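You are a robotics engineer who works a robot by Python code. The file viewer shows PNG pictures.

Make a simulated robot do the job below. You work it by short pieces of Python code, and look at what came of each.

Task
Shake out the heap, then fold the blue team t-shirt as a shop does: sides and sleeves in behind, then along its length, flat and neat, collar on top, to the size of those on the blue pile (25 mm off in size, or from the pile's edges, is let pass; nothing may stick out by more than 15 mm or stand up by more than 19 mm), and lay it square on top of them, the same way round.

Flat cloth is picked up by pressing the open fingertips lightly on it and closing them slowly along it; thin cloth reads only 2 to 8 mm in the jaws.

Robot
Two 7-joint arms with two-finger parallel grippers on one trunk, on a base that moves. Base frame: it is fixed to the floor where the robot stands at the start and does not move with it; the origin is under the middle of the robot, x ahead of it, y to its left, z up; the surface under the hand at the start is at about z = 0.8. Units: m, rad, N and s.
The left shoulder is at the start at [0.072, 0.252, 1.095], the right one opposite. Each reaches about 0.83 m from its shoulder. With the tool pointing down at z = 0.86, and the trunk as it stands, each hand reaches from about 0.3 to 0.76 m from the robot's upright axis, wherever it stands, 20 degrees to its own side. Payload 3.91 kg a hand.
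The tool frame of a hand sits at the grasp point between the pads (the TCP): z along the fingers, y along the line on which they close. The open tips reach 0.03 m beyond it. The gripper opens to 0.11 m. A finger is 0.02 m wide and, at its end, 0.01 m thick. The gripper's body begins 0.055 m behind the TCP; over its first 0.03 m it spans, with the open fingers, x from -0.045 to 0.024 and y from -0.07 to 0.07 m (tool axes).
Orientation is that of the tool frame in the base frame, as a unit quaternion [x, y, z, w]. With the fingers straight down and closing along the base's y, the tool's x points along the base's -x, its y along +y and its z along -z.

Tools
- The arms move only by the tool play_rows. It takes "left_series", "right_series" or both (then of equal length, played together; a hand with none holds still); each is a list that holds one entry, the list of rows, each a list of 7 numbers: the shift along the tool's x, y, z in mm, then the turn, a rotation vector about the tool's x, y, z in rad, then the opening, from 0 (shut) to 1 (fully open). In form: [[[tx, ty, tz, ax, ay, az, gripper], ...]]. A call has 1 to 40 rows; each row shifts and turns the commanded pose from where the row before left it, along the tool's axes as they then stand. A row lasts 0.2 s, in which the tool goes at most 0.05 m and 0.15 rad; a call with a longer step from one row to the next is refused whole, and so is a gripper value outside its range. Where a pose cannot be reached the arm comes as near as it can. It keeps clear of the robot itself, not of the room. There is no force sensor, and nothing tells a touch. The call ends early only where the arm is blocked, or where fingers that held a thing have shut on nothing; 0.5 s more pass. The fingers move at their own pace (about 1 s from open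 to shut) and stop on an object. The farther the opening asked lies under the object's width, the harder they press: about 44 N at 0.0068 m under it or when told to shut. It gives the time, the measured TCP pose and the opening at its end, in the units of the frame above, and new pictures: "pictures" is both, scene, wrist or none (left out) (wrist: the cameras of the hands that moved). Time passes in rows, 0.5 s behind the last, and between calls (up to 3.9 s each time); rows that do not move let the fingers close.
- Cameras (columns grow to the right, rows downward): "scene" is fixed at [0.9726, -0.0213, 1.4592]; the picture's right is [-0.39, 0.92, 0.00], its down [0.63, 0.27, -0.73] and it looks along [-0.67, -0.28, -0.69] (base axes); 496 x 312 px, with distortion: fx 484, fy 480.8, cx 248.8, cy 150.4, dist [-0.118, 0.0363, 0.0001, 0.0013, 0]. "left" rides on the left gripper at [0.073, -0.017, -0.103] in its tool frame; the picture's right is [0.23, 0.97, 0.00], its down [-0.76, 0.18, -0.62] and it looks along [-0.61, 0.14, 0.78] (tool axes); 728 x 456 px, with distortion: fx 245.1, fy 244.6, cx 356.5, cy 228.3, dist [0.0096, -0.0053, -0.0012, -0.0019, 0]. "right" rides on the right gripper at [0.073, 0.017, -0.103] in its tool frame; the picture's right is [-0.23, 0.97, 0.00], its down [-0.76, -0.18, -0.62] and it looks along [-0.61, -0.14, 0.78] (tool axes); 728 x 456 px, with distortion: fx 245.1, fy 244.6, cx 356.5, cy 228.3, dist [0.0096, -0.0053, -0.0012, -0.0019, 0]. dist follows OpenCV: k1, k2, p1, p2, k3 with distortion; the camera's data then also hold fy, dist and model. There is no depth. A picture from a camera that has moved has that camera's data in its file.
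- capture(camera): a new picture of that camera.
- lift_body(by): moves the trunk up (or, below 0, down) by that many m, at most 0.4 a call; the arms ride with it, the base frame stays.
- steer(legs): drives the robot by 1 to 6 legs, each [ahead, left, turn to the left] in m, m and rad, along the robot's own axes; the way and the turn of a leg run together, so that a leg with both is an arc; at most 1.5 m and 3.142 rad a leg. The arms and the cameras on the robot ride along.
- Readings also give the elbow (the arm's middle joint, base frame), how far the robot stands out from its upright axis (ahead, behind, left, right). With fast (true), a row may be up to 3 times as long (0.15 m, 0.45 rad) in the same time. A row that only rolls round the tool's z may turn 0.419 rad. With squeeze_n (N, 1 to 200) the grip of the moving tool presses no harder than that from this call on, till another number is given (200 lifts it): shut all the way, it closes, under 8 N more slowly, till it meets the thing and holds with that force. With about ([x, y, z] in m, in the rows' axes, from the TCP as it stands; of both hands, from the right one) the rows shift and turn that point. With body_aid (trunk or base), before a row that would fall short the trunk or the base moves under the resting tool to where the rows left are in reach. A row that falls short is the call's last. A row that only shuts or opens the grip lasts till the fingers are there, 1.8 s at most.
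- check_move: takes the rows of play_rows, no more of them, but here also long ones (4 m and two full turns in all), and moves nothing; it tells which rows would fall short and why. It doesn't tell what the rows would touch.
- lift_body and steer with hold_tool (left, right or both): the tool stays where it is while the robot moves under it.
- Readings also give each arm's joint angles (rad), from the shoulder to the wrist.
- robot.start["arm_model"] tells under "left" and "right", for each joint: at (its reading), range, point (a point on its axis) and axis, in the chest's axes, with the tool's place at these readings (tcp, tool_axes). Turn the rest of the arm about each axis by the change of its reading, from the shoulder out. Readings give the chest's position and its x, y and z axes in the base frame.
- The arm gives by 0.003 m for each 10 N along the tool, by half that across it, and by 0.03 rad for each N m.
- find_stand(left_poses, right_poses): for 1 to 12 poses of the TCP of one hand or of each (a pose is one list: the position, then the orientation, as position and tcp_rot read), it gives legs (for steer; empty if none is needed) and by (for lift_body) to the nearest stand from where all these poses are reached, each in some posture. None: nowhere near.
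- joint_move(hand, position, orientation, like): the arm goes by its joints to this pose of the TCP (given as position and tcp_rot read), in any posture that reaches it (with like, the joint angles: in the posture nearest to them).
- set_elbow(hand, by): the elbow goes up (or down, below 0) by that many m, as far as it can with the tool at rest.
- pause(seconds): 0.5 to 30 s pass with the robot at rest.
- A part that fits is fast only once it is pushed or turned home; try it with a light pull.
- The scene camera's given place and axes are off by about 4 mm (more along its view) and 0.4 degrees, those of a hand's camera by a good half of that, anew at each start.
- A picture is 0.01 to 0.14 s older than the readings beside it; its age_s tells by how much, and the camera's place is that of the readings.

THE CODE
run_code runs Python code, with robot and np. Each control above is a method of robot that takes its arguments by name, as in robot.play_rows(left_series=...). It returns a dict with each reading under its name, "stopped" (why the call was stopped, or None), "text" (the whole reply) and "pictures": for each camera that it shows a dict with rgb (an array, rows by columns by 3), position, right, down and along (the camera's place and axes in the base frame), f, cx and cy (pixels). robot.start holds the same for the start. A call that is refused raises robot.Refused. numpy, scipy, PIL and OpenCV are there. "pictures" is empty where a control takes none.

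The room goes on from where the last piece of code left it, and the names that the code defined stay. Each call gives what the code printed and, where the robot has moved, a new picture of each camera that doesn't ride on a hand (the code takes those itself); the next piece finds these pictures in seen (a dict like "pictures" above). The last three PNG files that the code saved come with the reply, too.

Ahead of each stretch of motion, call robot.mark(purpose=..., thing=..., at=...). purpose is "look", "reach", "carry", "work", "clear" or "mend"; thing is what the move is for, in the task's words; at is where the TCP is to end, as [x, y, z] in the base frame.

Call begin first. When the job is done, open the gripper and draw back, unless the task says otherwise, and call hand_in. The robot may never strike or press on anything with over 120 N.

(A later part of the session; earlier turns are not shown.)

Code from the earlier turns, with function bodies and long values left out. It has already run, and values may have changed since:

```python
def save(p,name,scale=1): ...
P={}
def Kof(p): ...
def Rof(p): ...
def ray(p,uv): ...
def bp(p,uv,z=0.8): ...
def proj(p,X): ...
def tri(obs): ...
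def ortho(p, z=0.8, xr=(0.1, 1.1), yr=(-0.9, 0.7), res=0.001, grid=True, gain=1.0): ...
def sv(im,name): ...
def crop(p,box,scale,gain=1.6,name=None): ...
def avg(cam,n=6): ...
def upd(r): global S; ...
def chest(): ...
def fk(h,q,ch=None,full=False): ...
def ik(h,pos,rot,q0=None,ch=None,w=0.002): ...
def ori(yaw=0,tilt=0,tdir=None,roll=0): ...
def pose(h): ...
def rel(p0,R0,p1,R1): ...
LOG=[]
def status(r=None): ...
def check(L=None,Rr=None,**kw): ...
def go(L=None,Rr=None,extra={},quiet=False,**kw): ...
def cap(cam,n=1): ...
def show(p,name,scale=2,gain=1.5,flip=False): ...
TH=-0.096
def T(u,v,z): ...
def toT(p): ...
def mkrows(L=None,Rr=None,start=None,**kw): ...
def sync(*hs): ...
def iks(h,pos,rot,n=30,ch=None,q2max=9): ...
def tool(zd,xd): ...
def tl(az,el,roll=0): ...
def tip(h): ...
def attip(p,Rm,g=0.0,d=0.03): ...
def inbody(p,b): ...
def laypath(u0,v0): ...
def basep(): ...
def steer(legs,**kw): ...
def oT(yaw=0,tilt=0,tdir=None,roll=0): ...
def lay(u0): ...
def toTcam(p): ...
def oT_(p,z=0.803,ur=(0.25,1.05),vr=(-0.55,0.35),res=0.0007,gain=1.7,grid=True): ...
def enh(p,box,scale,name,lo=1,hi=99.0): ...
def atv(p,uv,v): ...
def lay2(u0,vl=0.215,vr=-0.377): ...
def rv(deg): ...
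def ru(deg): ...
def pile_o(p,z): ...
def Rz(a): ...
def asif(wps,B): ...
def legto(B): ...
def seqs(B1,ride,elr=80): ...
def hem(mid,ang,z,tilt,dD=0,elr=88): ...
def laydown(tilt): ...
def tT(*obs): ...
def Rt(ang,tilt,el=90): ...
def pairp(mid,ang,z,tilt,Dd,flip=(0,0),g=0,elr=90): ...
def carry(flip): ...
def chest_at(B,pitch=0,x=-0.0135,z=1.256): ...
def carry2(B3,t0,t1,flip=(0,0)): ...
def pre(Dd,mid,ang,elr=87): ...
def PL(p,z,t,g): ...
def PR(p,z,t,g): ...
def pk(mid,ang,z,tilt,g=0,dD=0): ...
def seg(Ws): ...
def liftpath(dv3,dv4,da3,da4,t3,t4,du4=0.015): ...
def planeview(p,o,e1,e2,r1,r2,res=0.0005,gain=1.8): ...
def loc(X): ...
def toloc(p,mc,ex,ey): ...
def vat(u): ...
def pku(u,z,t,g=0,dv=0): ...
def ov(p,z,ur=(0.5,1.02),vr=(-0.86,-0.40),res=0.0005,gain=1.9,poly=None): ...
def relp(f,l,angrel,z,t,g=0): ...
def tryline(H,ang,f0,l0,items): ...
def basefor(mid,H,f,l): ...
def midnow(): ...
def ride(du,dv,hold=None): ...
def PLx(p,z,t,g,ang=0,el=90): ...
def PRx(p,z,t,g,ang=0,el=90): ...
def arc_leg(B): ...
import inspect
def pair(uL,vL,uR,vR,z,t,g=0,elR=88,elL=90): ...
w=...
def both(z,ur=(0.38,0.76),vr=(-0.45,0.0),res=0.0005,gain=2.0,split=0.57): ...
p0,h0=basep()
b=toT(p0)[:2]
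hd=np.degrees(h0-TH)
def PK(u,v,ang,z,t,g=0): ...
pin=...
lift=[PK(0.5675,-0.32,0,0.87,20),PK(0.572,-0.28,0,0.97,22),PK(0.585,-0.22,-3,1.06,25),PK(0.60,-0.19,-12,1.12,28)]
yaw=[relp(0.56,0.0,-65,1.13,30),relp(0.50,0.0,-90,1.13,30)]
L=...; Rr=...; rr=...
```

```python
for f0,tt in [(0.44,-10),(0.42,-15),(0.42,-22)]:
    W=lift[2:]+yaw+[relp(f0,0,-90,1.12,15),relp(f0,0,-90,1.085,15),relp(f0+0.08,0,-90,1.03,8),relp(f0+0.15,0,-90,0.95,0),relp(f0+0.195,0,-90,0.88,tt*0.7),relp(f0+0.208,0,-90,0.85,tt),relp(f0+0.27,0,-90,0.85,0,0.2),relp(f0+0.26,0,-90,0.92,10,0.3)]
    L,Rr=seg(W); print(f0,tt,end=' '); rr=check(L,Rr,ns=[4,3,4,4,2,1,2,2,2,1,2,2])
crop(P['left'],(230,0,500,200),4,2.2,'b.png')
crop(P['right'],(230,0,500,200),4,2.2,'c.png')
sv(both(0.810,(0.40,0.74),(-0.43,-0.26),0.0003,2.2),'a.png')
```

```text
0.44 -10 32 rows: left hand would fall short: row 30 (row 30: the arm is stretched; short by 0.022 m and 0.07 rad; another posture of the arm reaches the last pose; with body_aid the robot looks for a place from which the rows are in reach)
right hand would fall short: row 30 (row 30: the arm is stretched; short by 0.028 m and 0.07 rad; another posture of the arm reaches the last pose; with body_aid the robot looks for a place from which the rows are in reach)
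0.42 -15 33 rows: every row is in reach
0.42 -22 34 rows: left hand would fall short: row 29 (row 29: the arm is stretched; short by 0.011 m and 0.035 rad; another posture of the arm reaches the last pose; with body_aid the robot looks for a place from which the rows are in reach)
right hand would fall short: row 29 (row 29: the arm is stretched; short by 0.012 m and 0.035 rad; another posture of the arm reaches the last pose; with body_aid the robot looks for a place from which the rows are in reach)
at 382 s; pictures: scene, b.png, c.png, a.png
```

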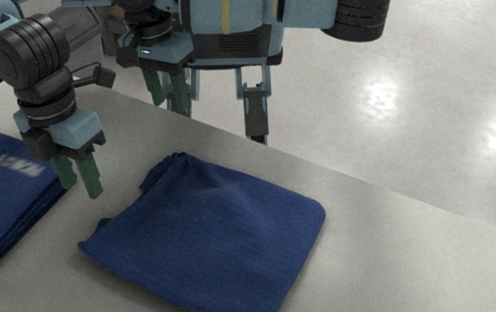

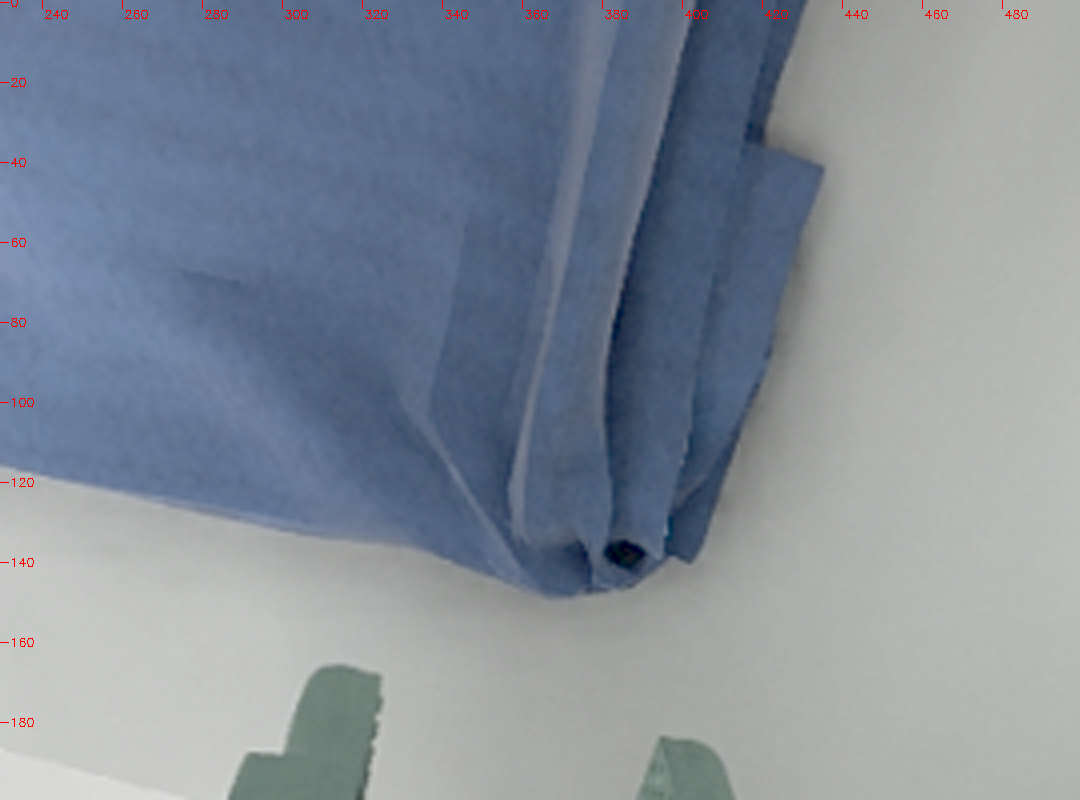

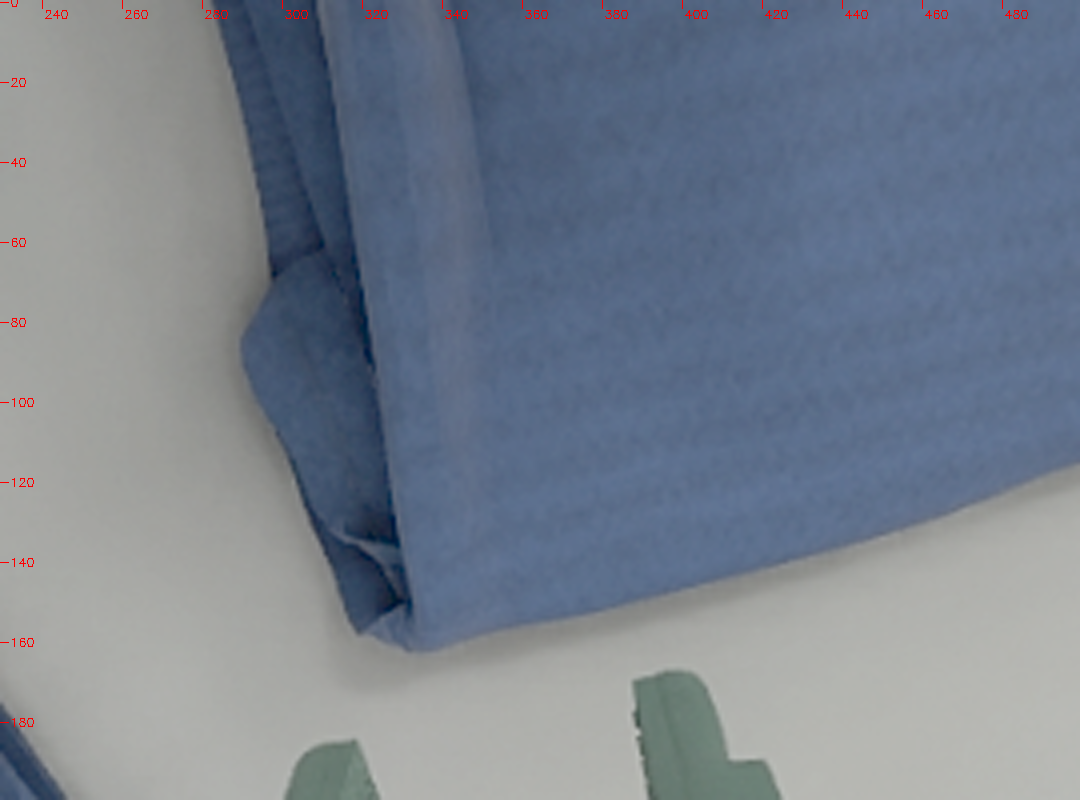

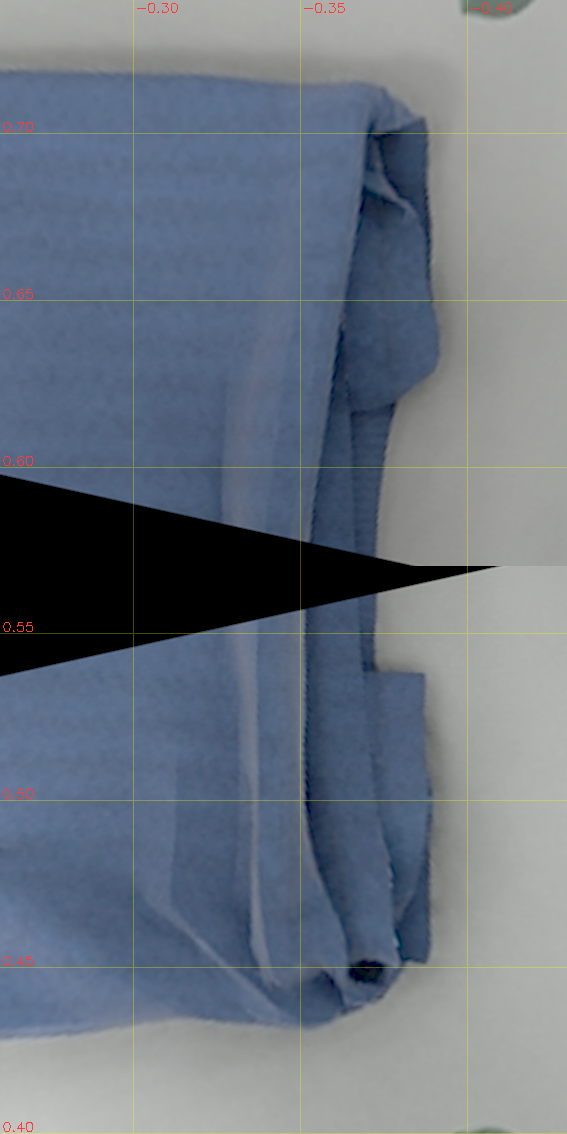

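```python
uL,uR=0.463,0.679
pin=[pair(uL,-0.362,uR,-0.362,0.85,7,0.61),pair(uL,-0.362,uR,-0.362,0.808,7,0.61)]
robot.mark(purpose="reach",thing="open end of the folded blue t-shirt",at=[float(x) for x in pin[-1][1][0]])
L,Rr=seg(pin); rr=check(L,Rr,ns=[3,3])
if 'short' not in rr['text']:
    r=go(L,Rr,ns=[3,3])
    cap('left',4);cap('right',4)
    crop(P['left'],(230,40,500,260),4,2.0,'b.png')
    crop(P['right'],(230,40,500,260),4,2.0,'c.png')
```

```text
6 rows: every row is in reach
6 rows
left [0.4254, -0.4085, 0.8383] w 0.0674 q [2.03, -0.03, -1.72, 1.74, -1.7, 1.56, 1.25] elb [0.327, -0.1429, 1.071]  err mm [-0.4 -0.1  0.5] rot 0.009
right [0.6394, -0.4285, 0.8386] w 0.0677 q [1.98, 0.65, -1.62, 1.62, -1.69, 1.34, -1.63] elb [0.552, -0.7459, 1.064]  err mm [-0.4  0.5  0.8] rot 0.002
t 383.5 chest [0.0999, -0.4811, 1.1069] base [0.0501, -0.5033, 0.437]
at 384 s; pictures: scene, b.png, c.png
```

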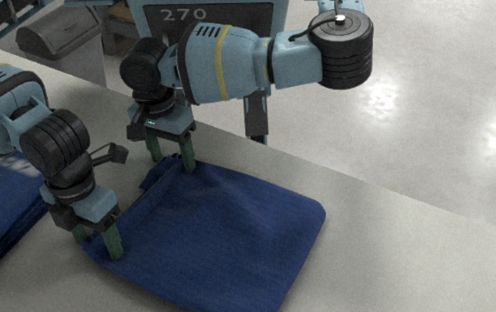

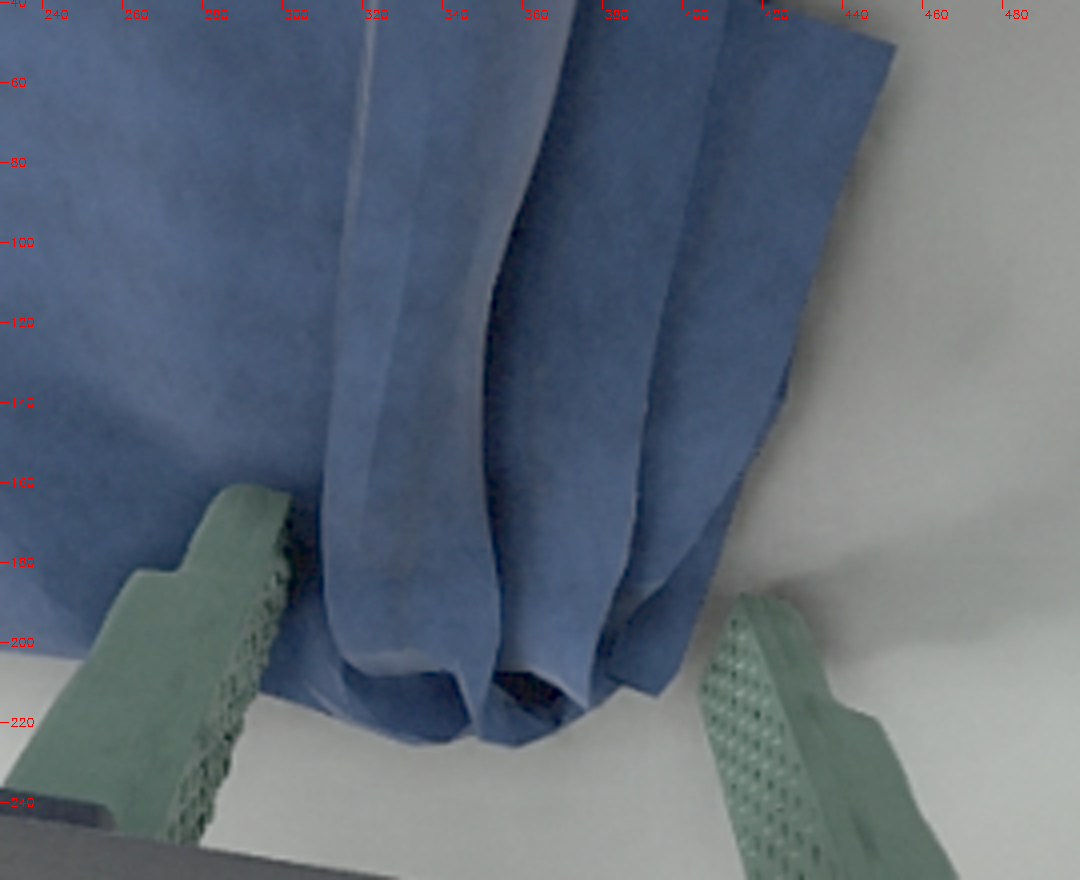

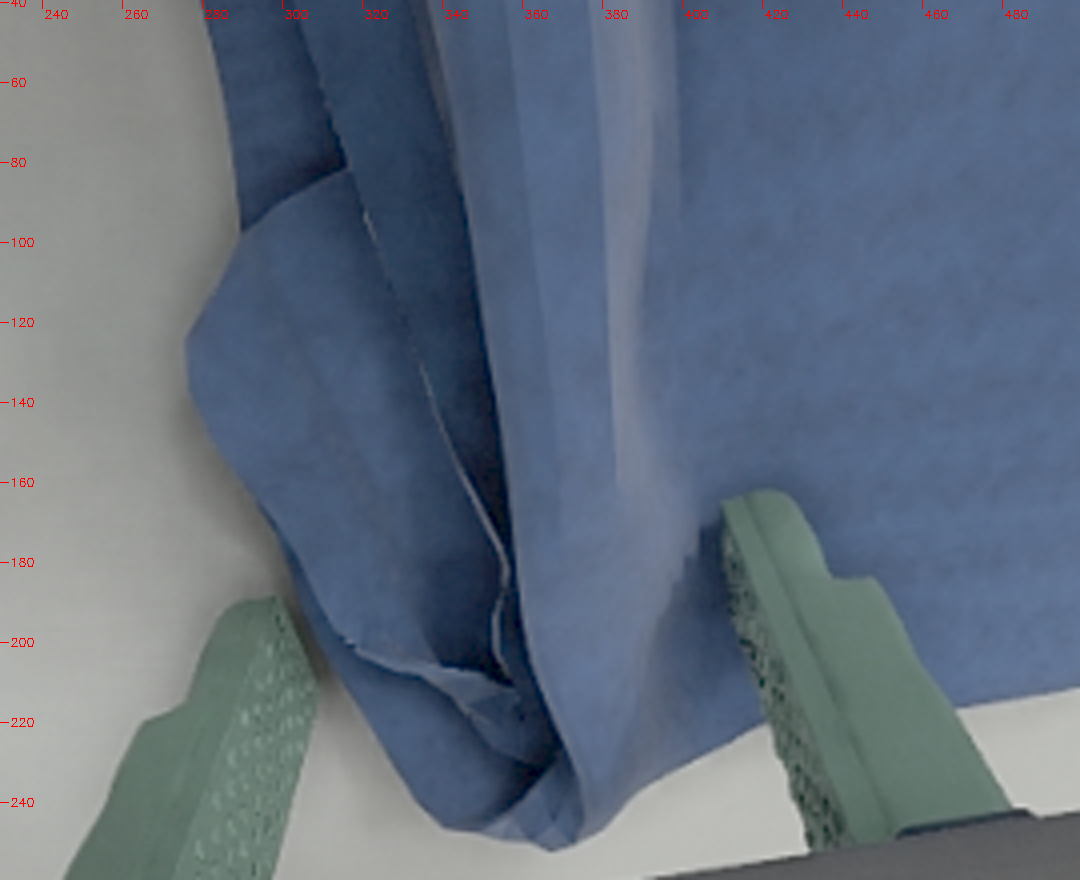

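```python
w=[pair(uL,-0.362,uR,-0.362,0.8057,7,0.61),pair(uL,-0.3445,uR,-0.3445,0.8052,12,0.30)]
robot.mark(purpose="work",thing="open end of the folded blue t-shirt",at=[float(x) for x in pair(uL,-0.332,uR,-0.332,0.806,17,0)[1][0]])
L,Rr=seg(w); r=go(L,Rr,ns=[1,5])
cap('left',4);cap('right',4);cap('scene',6)
crop(P['left'],(230,40,500,260),4,2.0,'b.png')
crop(P['right'],(230,40,500,260),4,2.0,'c.png')
crop(P['scene'],(50,110,250,290),5.5,2.2,'a.png')
```

```text
6 rows
left [0.4263, -0.3959, 0.8369] w 0.0311 q [2.05, -0.04, -1.75, 1.74, -1.71, 1.6, 1.26] elb [0.328, -0.1449, 1.0769]  err mm [-0.9 -2.4  2.4] rot 0.006
right [0.641, -0.4162, 0.8375] w 0.0314 q [1.96, 0.66, -1.59, 1.62, -1.7, 1.26, -1.63] elb [0.5501, -0.75, 1.0569]  err mm [-0.2 -2.1  3. ] rot 0.005
t 385.3 chest [0.0991, -0.4821, 1.1071] base [0.05, -0.5034, 0.435]
at 386 s; pictures: scene, b.png, c.png, a.png
```

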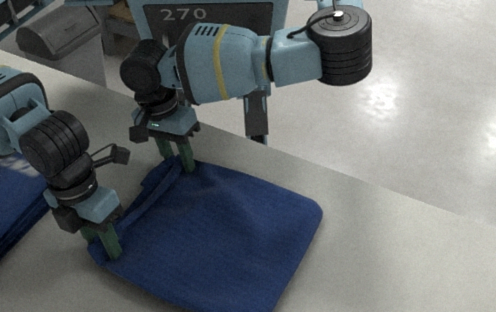

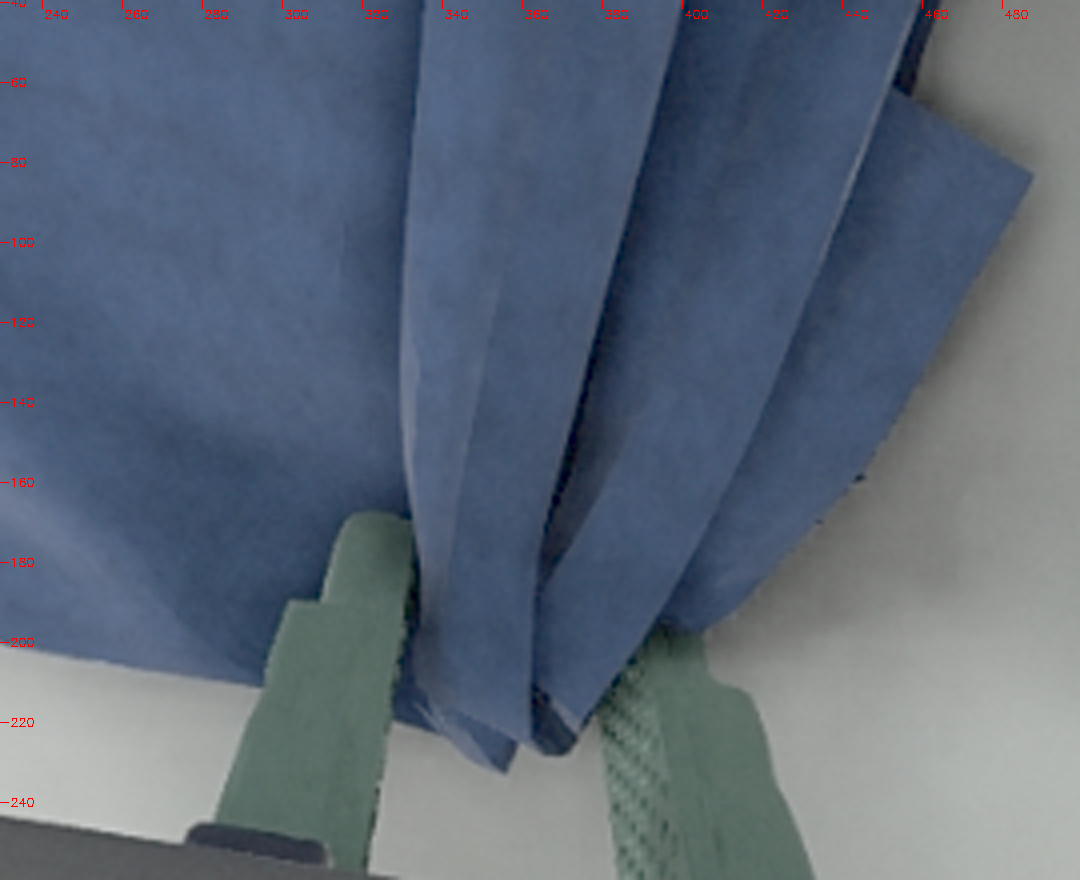

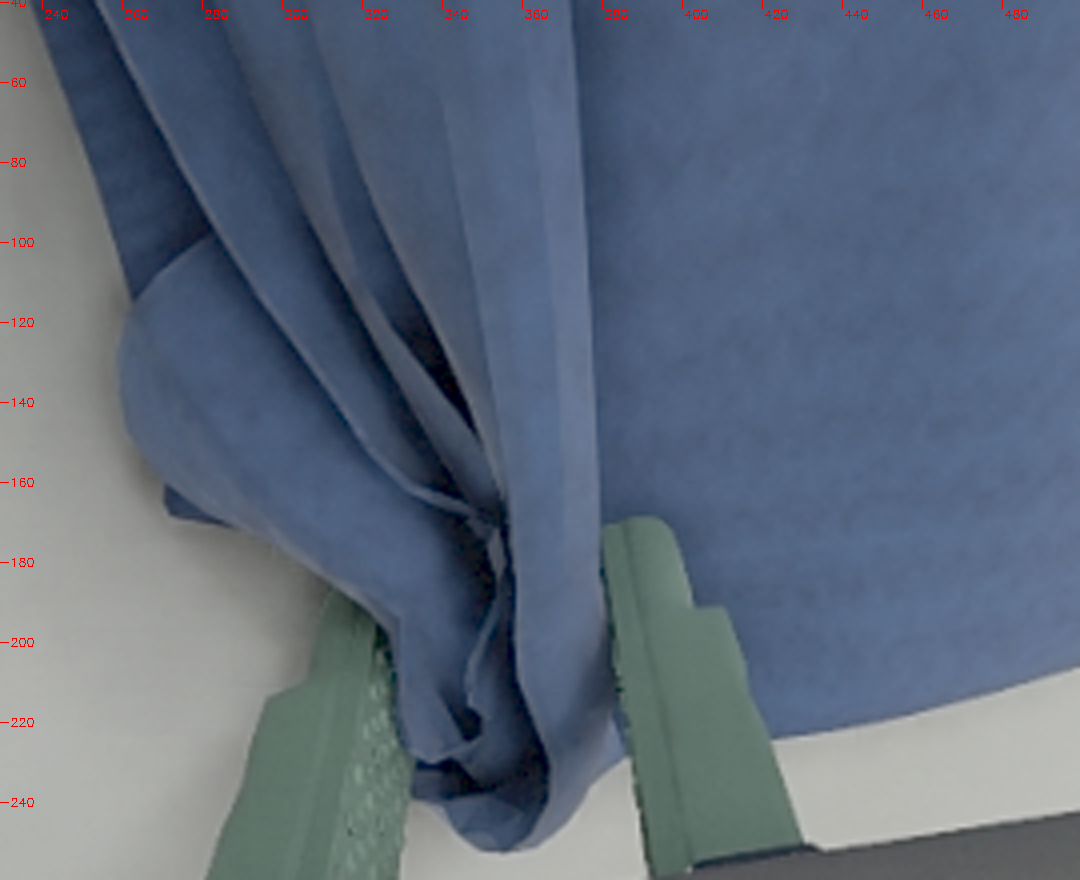

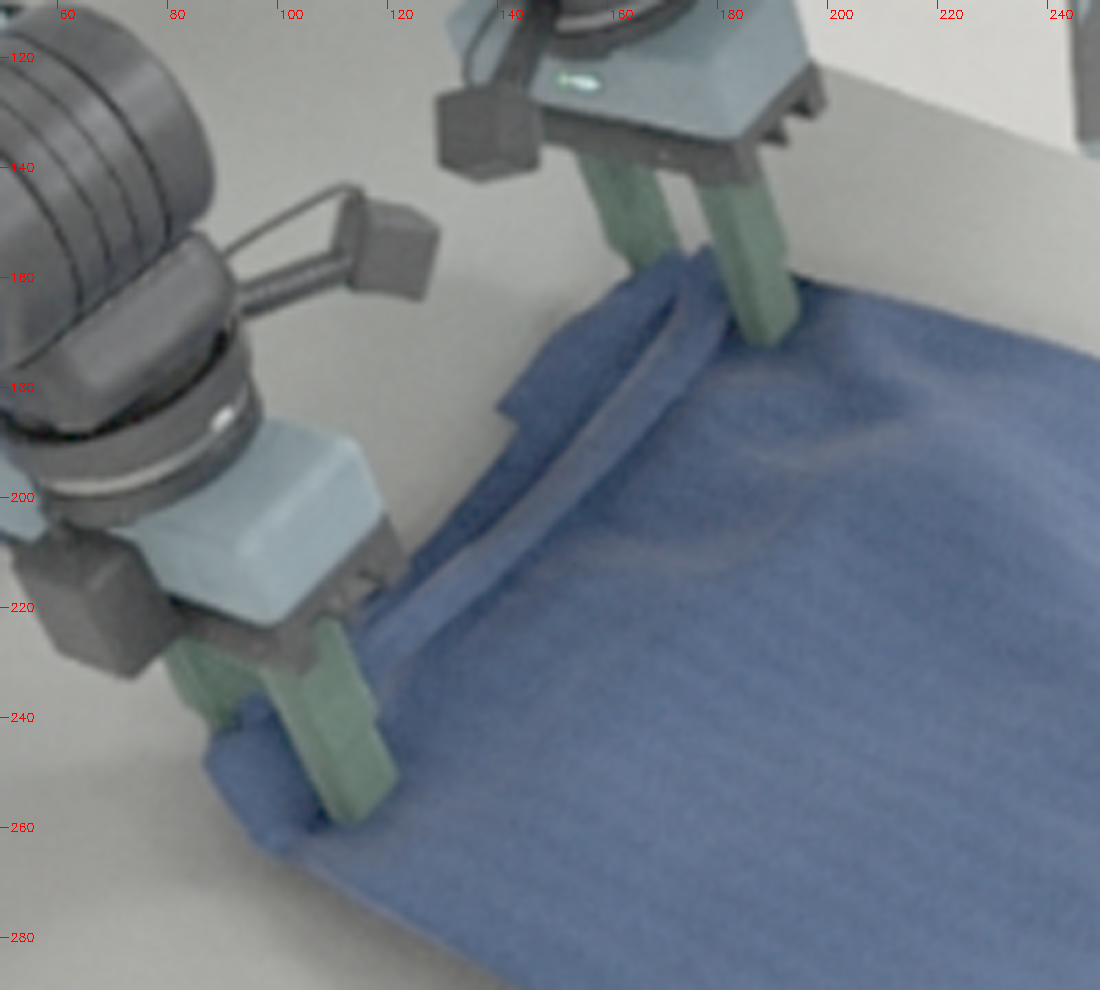

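```python
w=[pair(uL,-0.3325,uR,-0.3325,0.8052,19,0.0),((None,None,0),(None,None,0))]
L,Rr=seg(w); r=go(L,Rr,ns=[5,1])
cap('left',4);cap('right',4);cap('scene',6)
crop(P['left'],(230,40,500,260),4,2.0,'b.png')
crop(P['right'],(230,40,500,260),4,2.0,'c.png')
crop(P['scene'],(50,110,250,290),5.5,2.2,'a.png')
```

```text
6 rows
left [0.427, -0.3882, 0.8382] w 0.0067 q [2.08, -0.09, -1.79, 1.71, -1.72, 1.67, 1.28] elb [0.3327, -0.161, 1.085]  err mm [-1.1 -3.1  4.6] rot 0.004
right [0.6416, -0.407, 0.8374] w 0.0083 q [1.92, 0.7, -1.56, 1.65, -1.72, 1.15, -1.65] elb [0.5469, -0.7631, 1.0489]  err mm [-0.4 -1.3  3.9] rot 0.003
t 391.0 chest [0.0991, -0.482, 1.107] base [0.0501, -0.5034, 0.437]
at 392 s; pictures: scene, b.png, c.png, a.png
```

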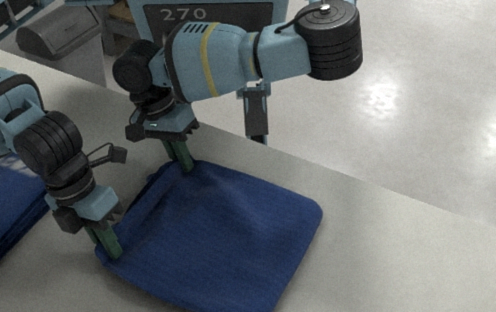

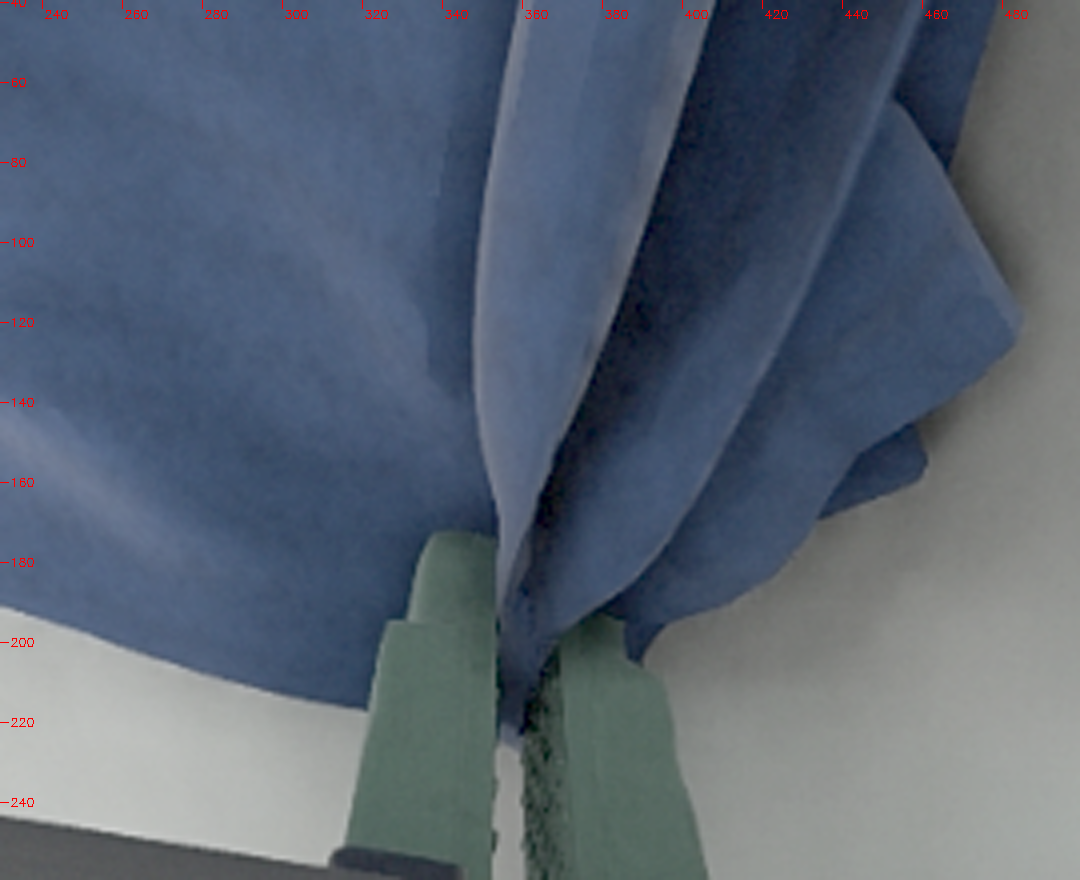

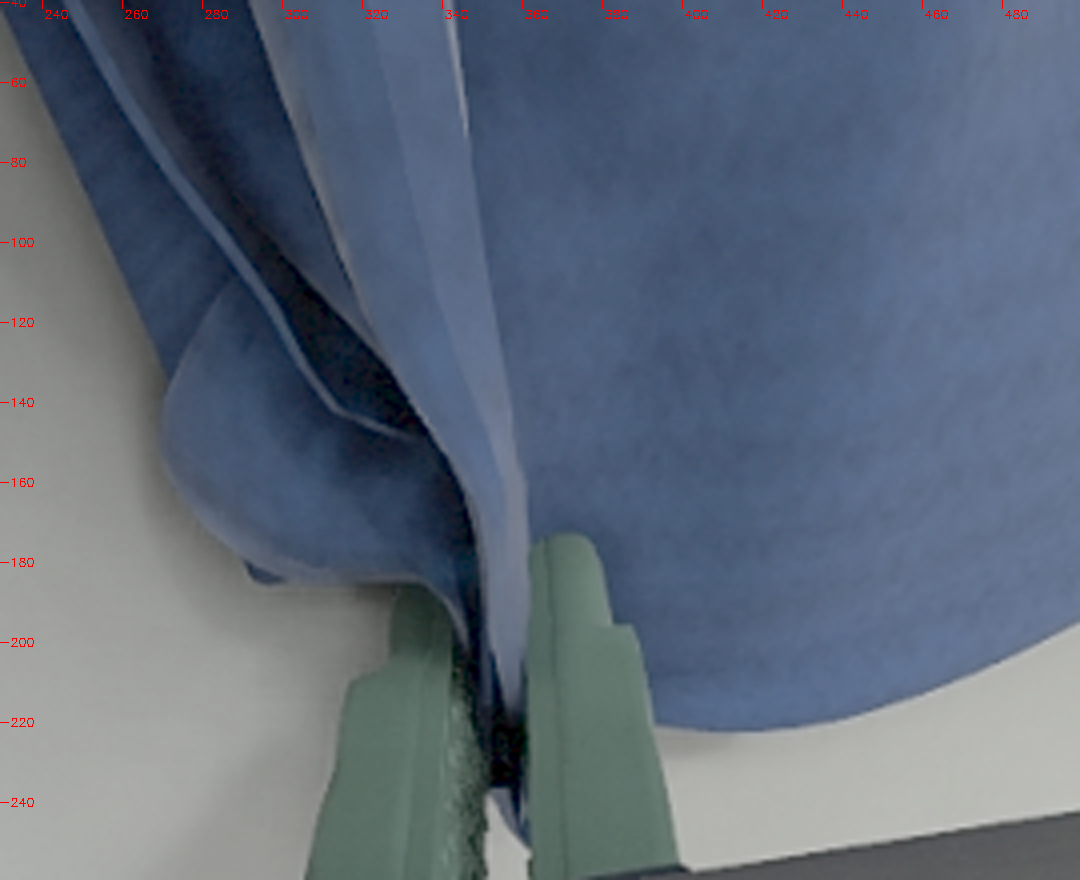

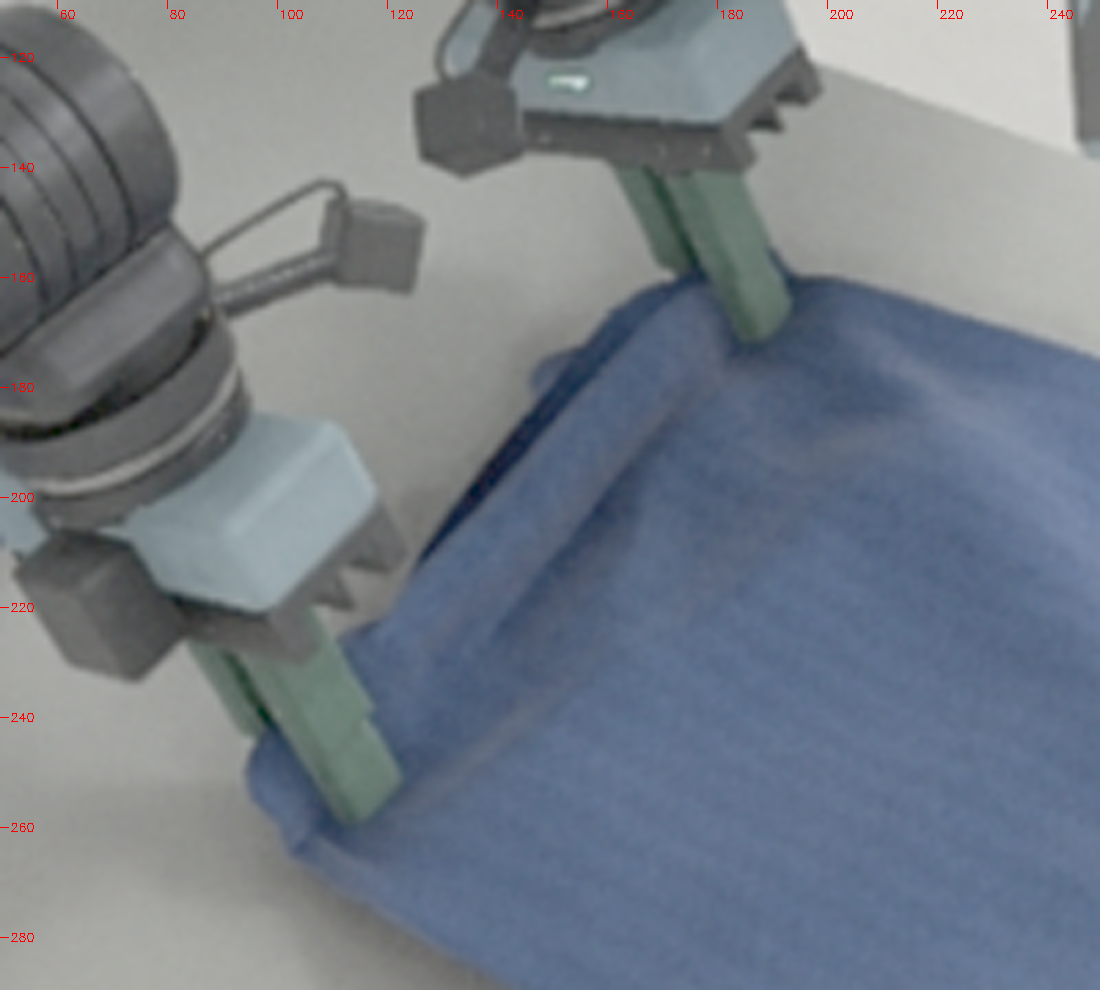

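```python
Dd=0.216
lift=[PK(0.571,-0.328,0,0.85,20),PK(0.571,-0.318,0,0.89,20)]
robot.mark(purpose="carry",thing="folded blue t-shirt",at=[float(x) for x in T(0.845,-0.73,0.88)])
L,Rr=seg(lift); r=go(L,Rr,ns=[2,2])
cap('left',4);cap('right',4);cap('scene',6)
crop(P['left'],(200,0,520,260),3.5,2.0,'b.png')
crop(P['right'],(200,0,520,260),3.5,2.0,'c.png')
crop(P['scene'],(50,90,340,312),4,2.2,'a.png')
```

```text
4 rows
left [0.4291, -0.3718, 0.9181] w 0.0066 q [2.28, -0.04, -1.72, 1.76, -1.52, 1.71, 1.25] elb [0.325, -0.1482, 1.15]  err mm [-0.4 -0.7 -0.1] rot 0.003
right [0.6443, -0.3915, 0.9184] w 0.0077 q [2.06, 0.68, -1.51, 1.64, -1.58, 1.26, -1.63] elb [0.5529, -0.7529, 1.0861]  err mm [0.1 0.3 0.2] rot 0.007
t 392.9 chest [0.1009, -0.4808, 1.1042] base [0.0501, -0.5033, 0.437]
at 393 s; pictures: scene, b.png, c.png, a.png
```

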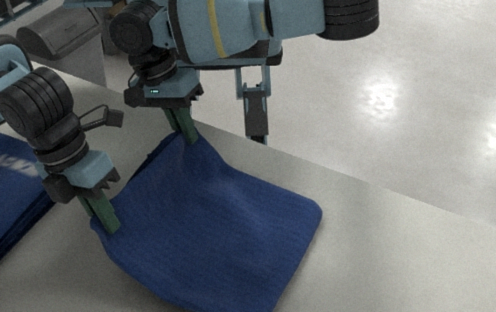

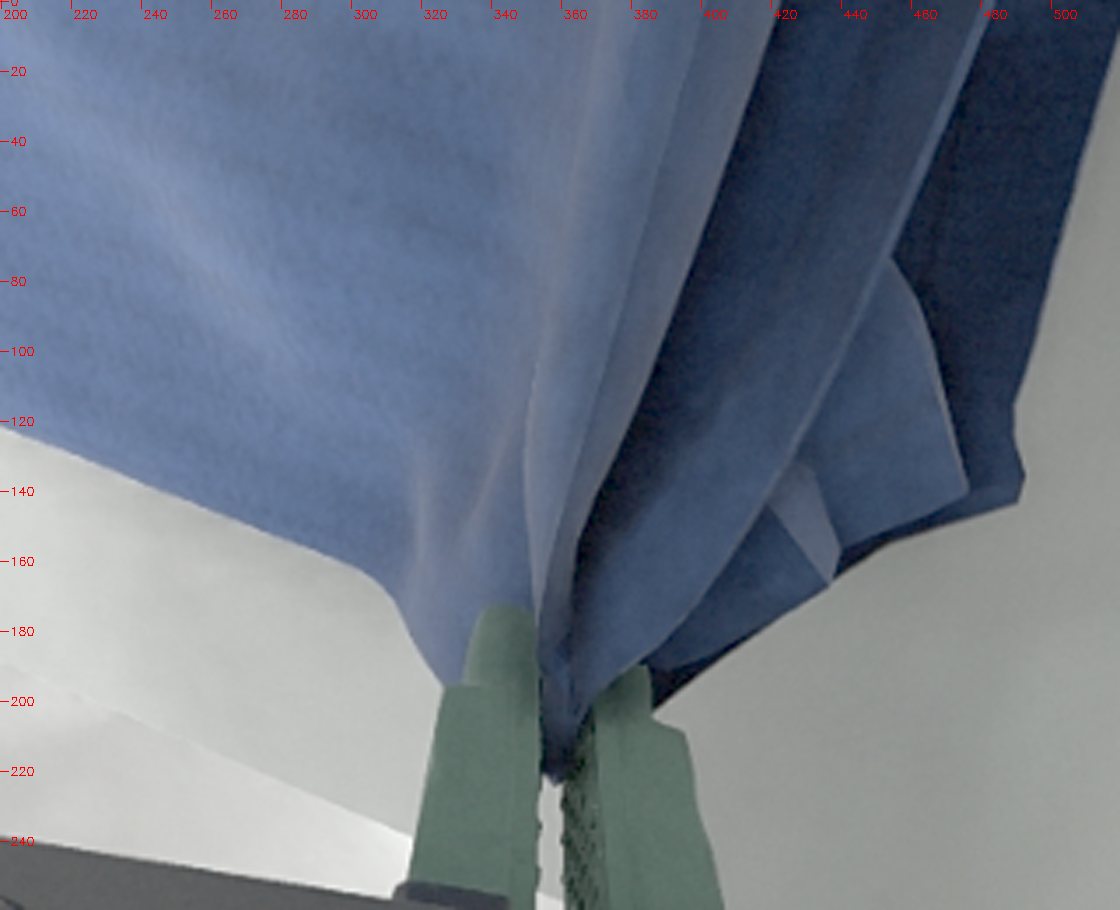

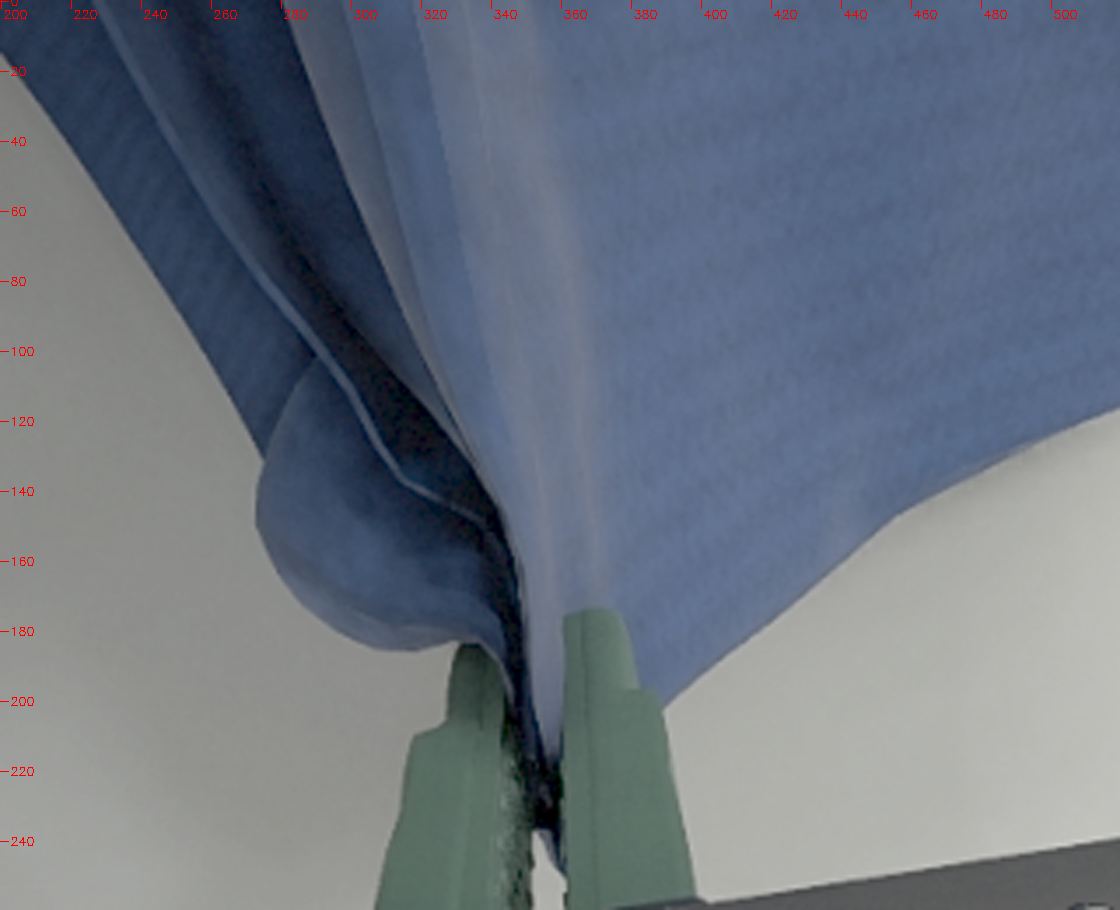

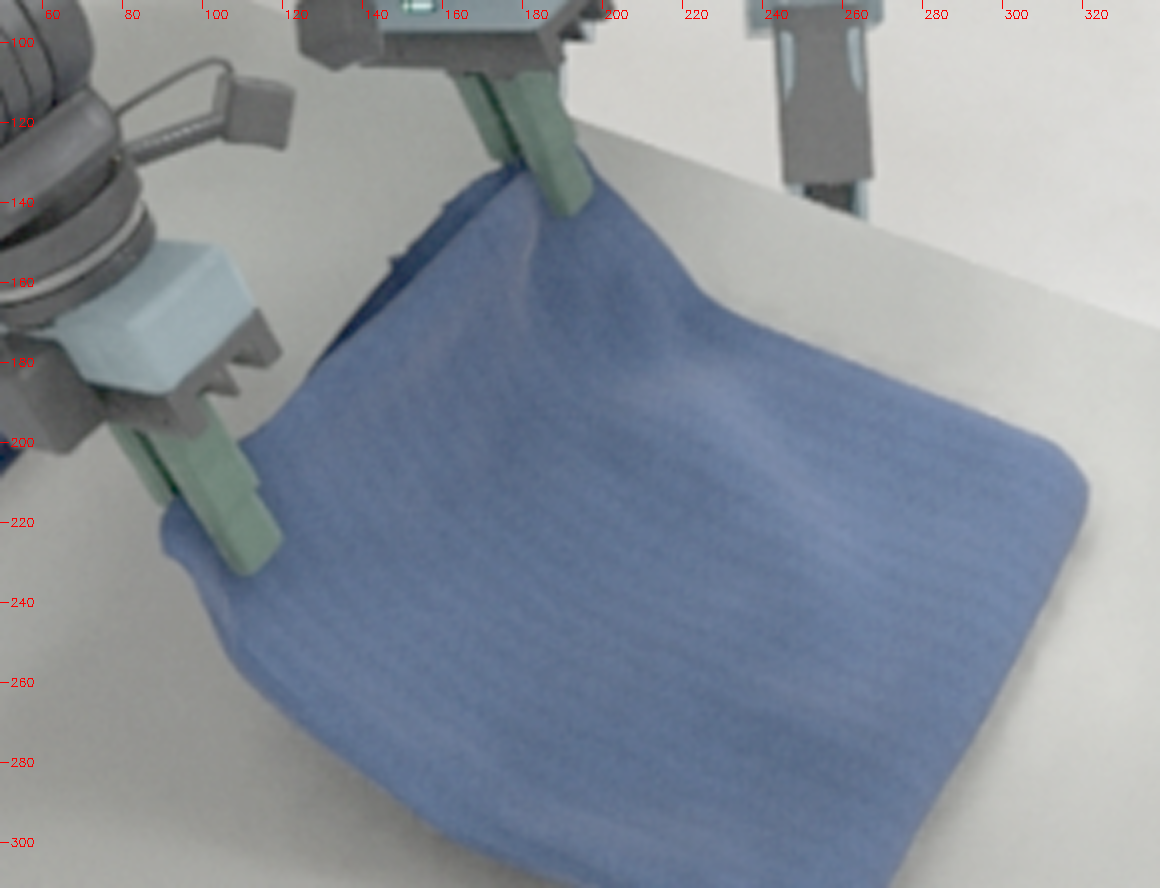

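```python
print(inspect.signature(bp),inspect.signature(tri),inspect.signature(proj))
for z in [0.803,0.83,0.86,0.88]:
    print(z,toT(bp(P['left'],[(492,141)],z)[0]),toT(bp(P['left'],[(386,203)],z)[0]), proj(P['scene'],bp(P['left'],[(492,141)],z)))
# earlier picture (before lift)
pl=[l for l in LOG if l[0]=='left'][-2][2]
print(toT(bp(pl,[(460,156)],0.805)[0]))
sv(both(0.803,(0.40,0.74),(-0.46,-0.20),0.0004,2.4),'a.png')
show(P['left'],'b.png',1.6,2.2)
crop(P['scene'],(110,110,210,200),10,2.4,'c.png')
```

```text
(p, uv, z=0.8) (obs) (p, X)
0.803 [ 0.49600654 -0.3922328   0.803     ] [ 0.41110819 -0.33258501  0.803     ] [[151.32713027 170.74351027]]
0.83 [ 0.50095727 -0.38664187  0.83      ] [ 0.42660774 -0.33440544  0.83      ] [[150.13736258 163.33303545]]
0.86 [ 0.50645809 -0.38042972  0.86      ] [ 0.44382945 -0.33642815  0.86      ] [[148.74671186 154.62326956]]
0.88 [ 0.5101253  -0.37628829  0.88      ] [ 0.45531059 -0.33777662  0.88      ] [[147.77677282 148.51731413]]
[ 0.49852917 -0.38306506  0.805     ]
at 393 s; pictures: a.png, b.png, c.png
```

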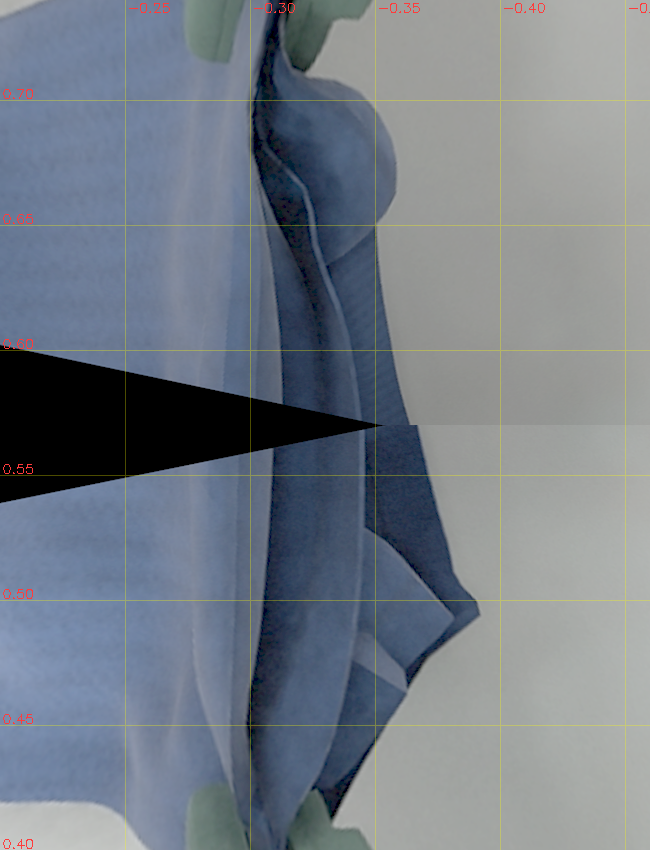

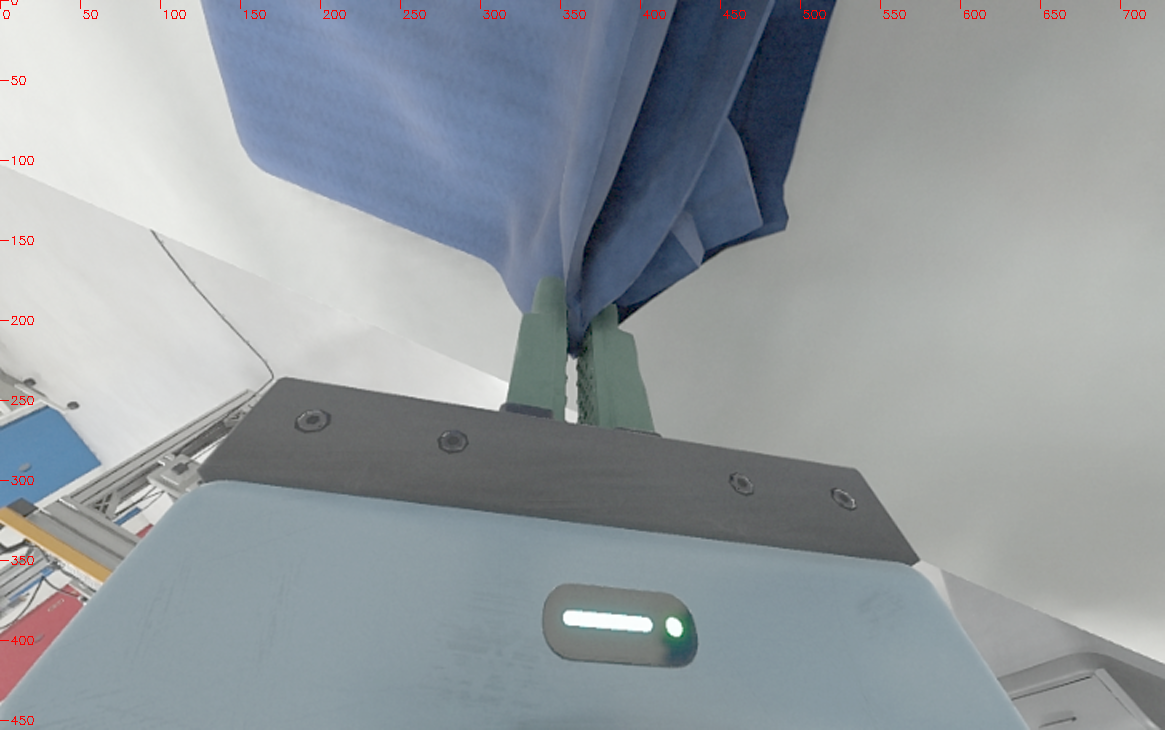

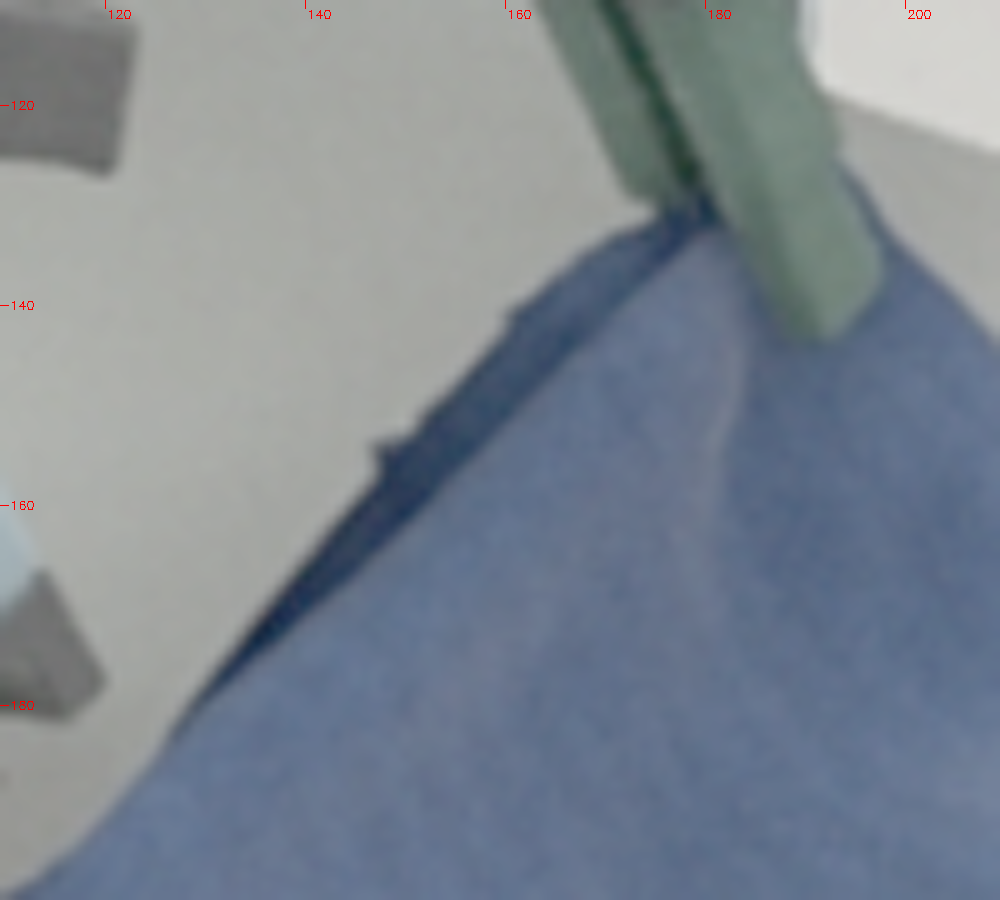

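```python
p0,h0=basep(); b=toT(p0)[:2]; hd=np.degrees(h0-TH)
lift2=[PK(0.573,-0.28,0,0.97,22),PK(0.585,-0.22,-3,1.06,24),PK(0.60,-0.19,-12,1.125,26)]
L,Rr=seg(lift2); rr=check(L,Rr,ns=[3,3,3])
if 'short' not in rr['text']:
    r=go(L,Rr,ns=[3,3,3])
    cap('left',3);cap('right',3);cap('scene',4)
    show(P['left'],'b.png',1.6,2.0)
    show(P['right'],'c.png',1.6,2.0)
    show(P['scene'],'a.png',2.5,2.0)
```

```text
9 rows: every row is in reach
9 rows
left [0.4719, -0.2268, 1.1521] w 0.0065 q [2.68, 0.24, -1.62, 1.56, -1.39, 1.91, 0.52] elb [0.2389, -0.0832, 1.2778]  err mm [-0.3 -0.1  0.1] rot 0.004
right [0.6766, -0.2905, 1.1512] w 0.0076 q [2.4, 0.27, -1.37, 1.02, -1.45, 1.51, -1.58] elb [0.5301, -0.627, 1.201]  err mm [-1.3  1.1 -0.8] rot 0.006
t 397.9 chest [0.1003, -0.4807, 1.1059] base [0.05, -0.5033, 0.437]
at 398 s; pictures: scene, b.png, c.png, a.png
```

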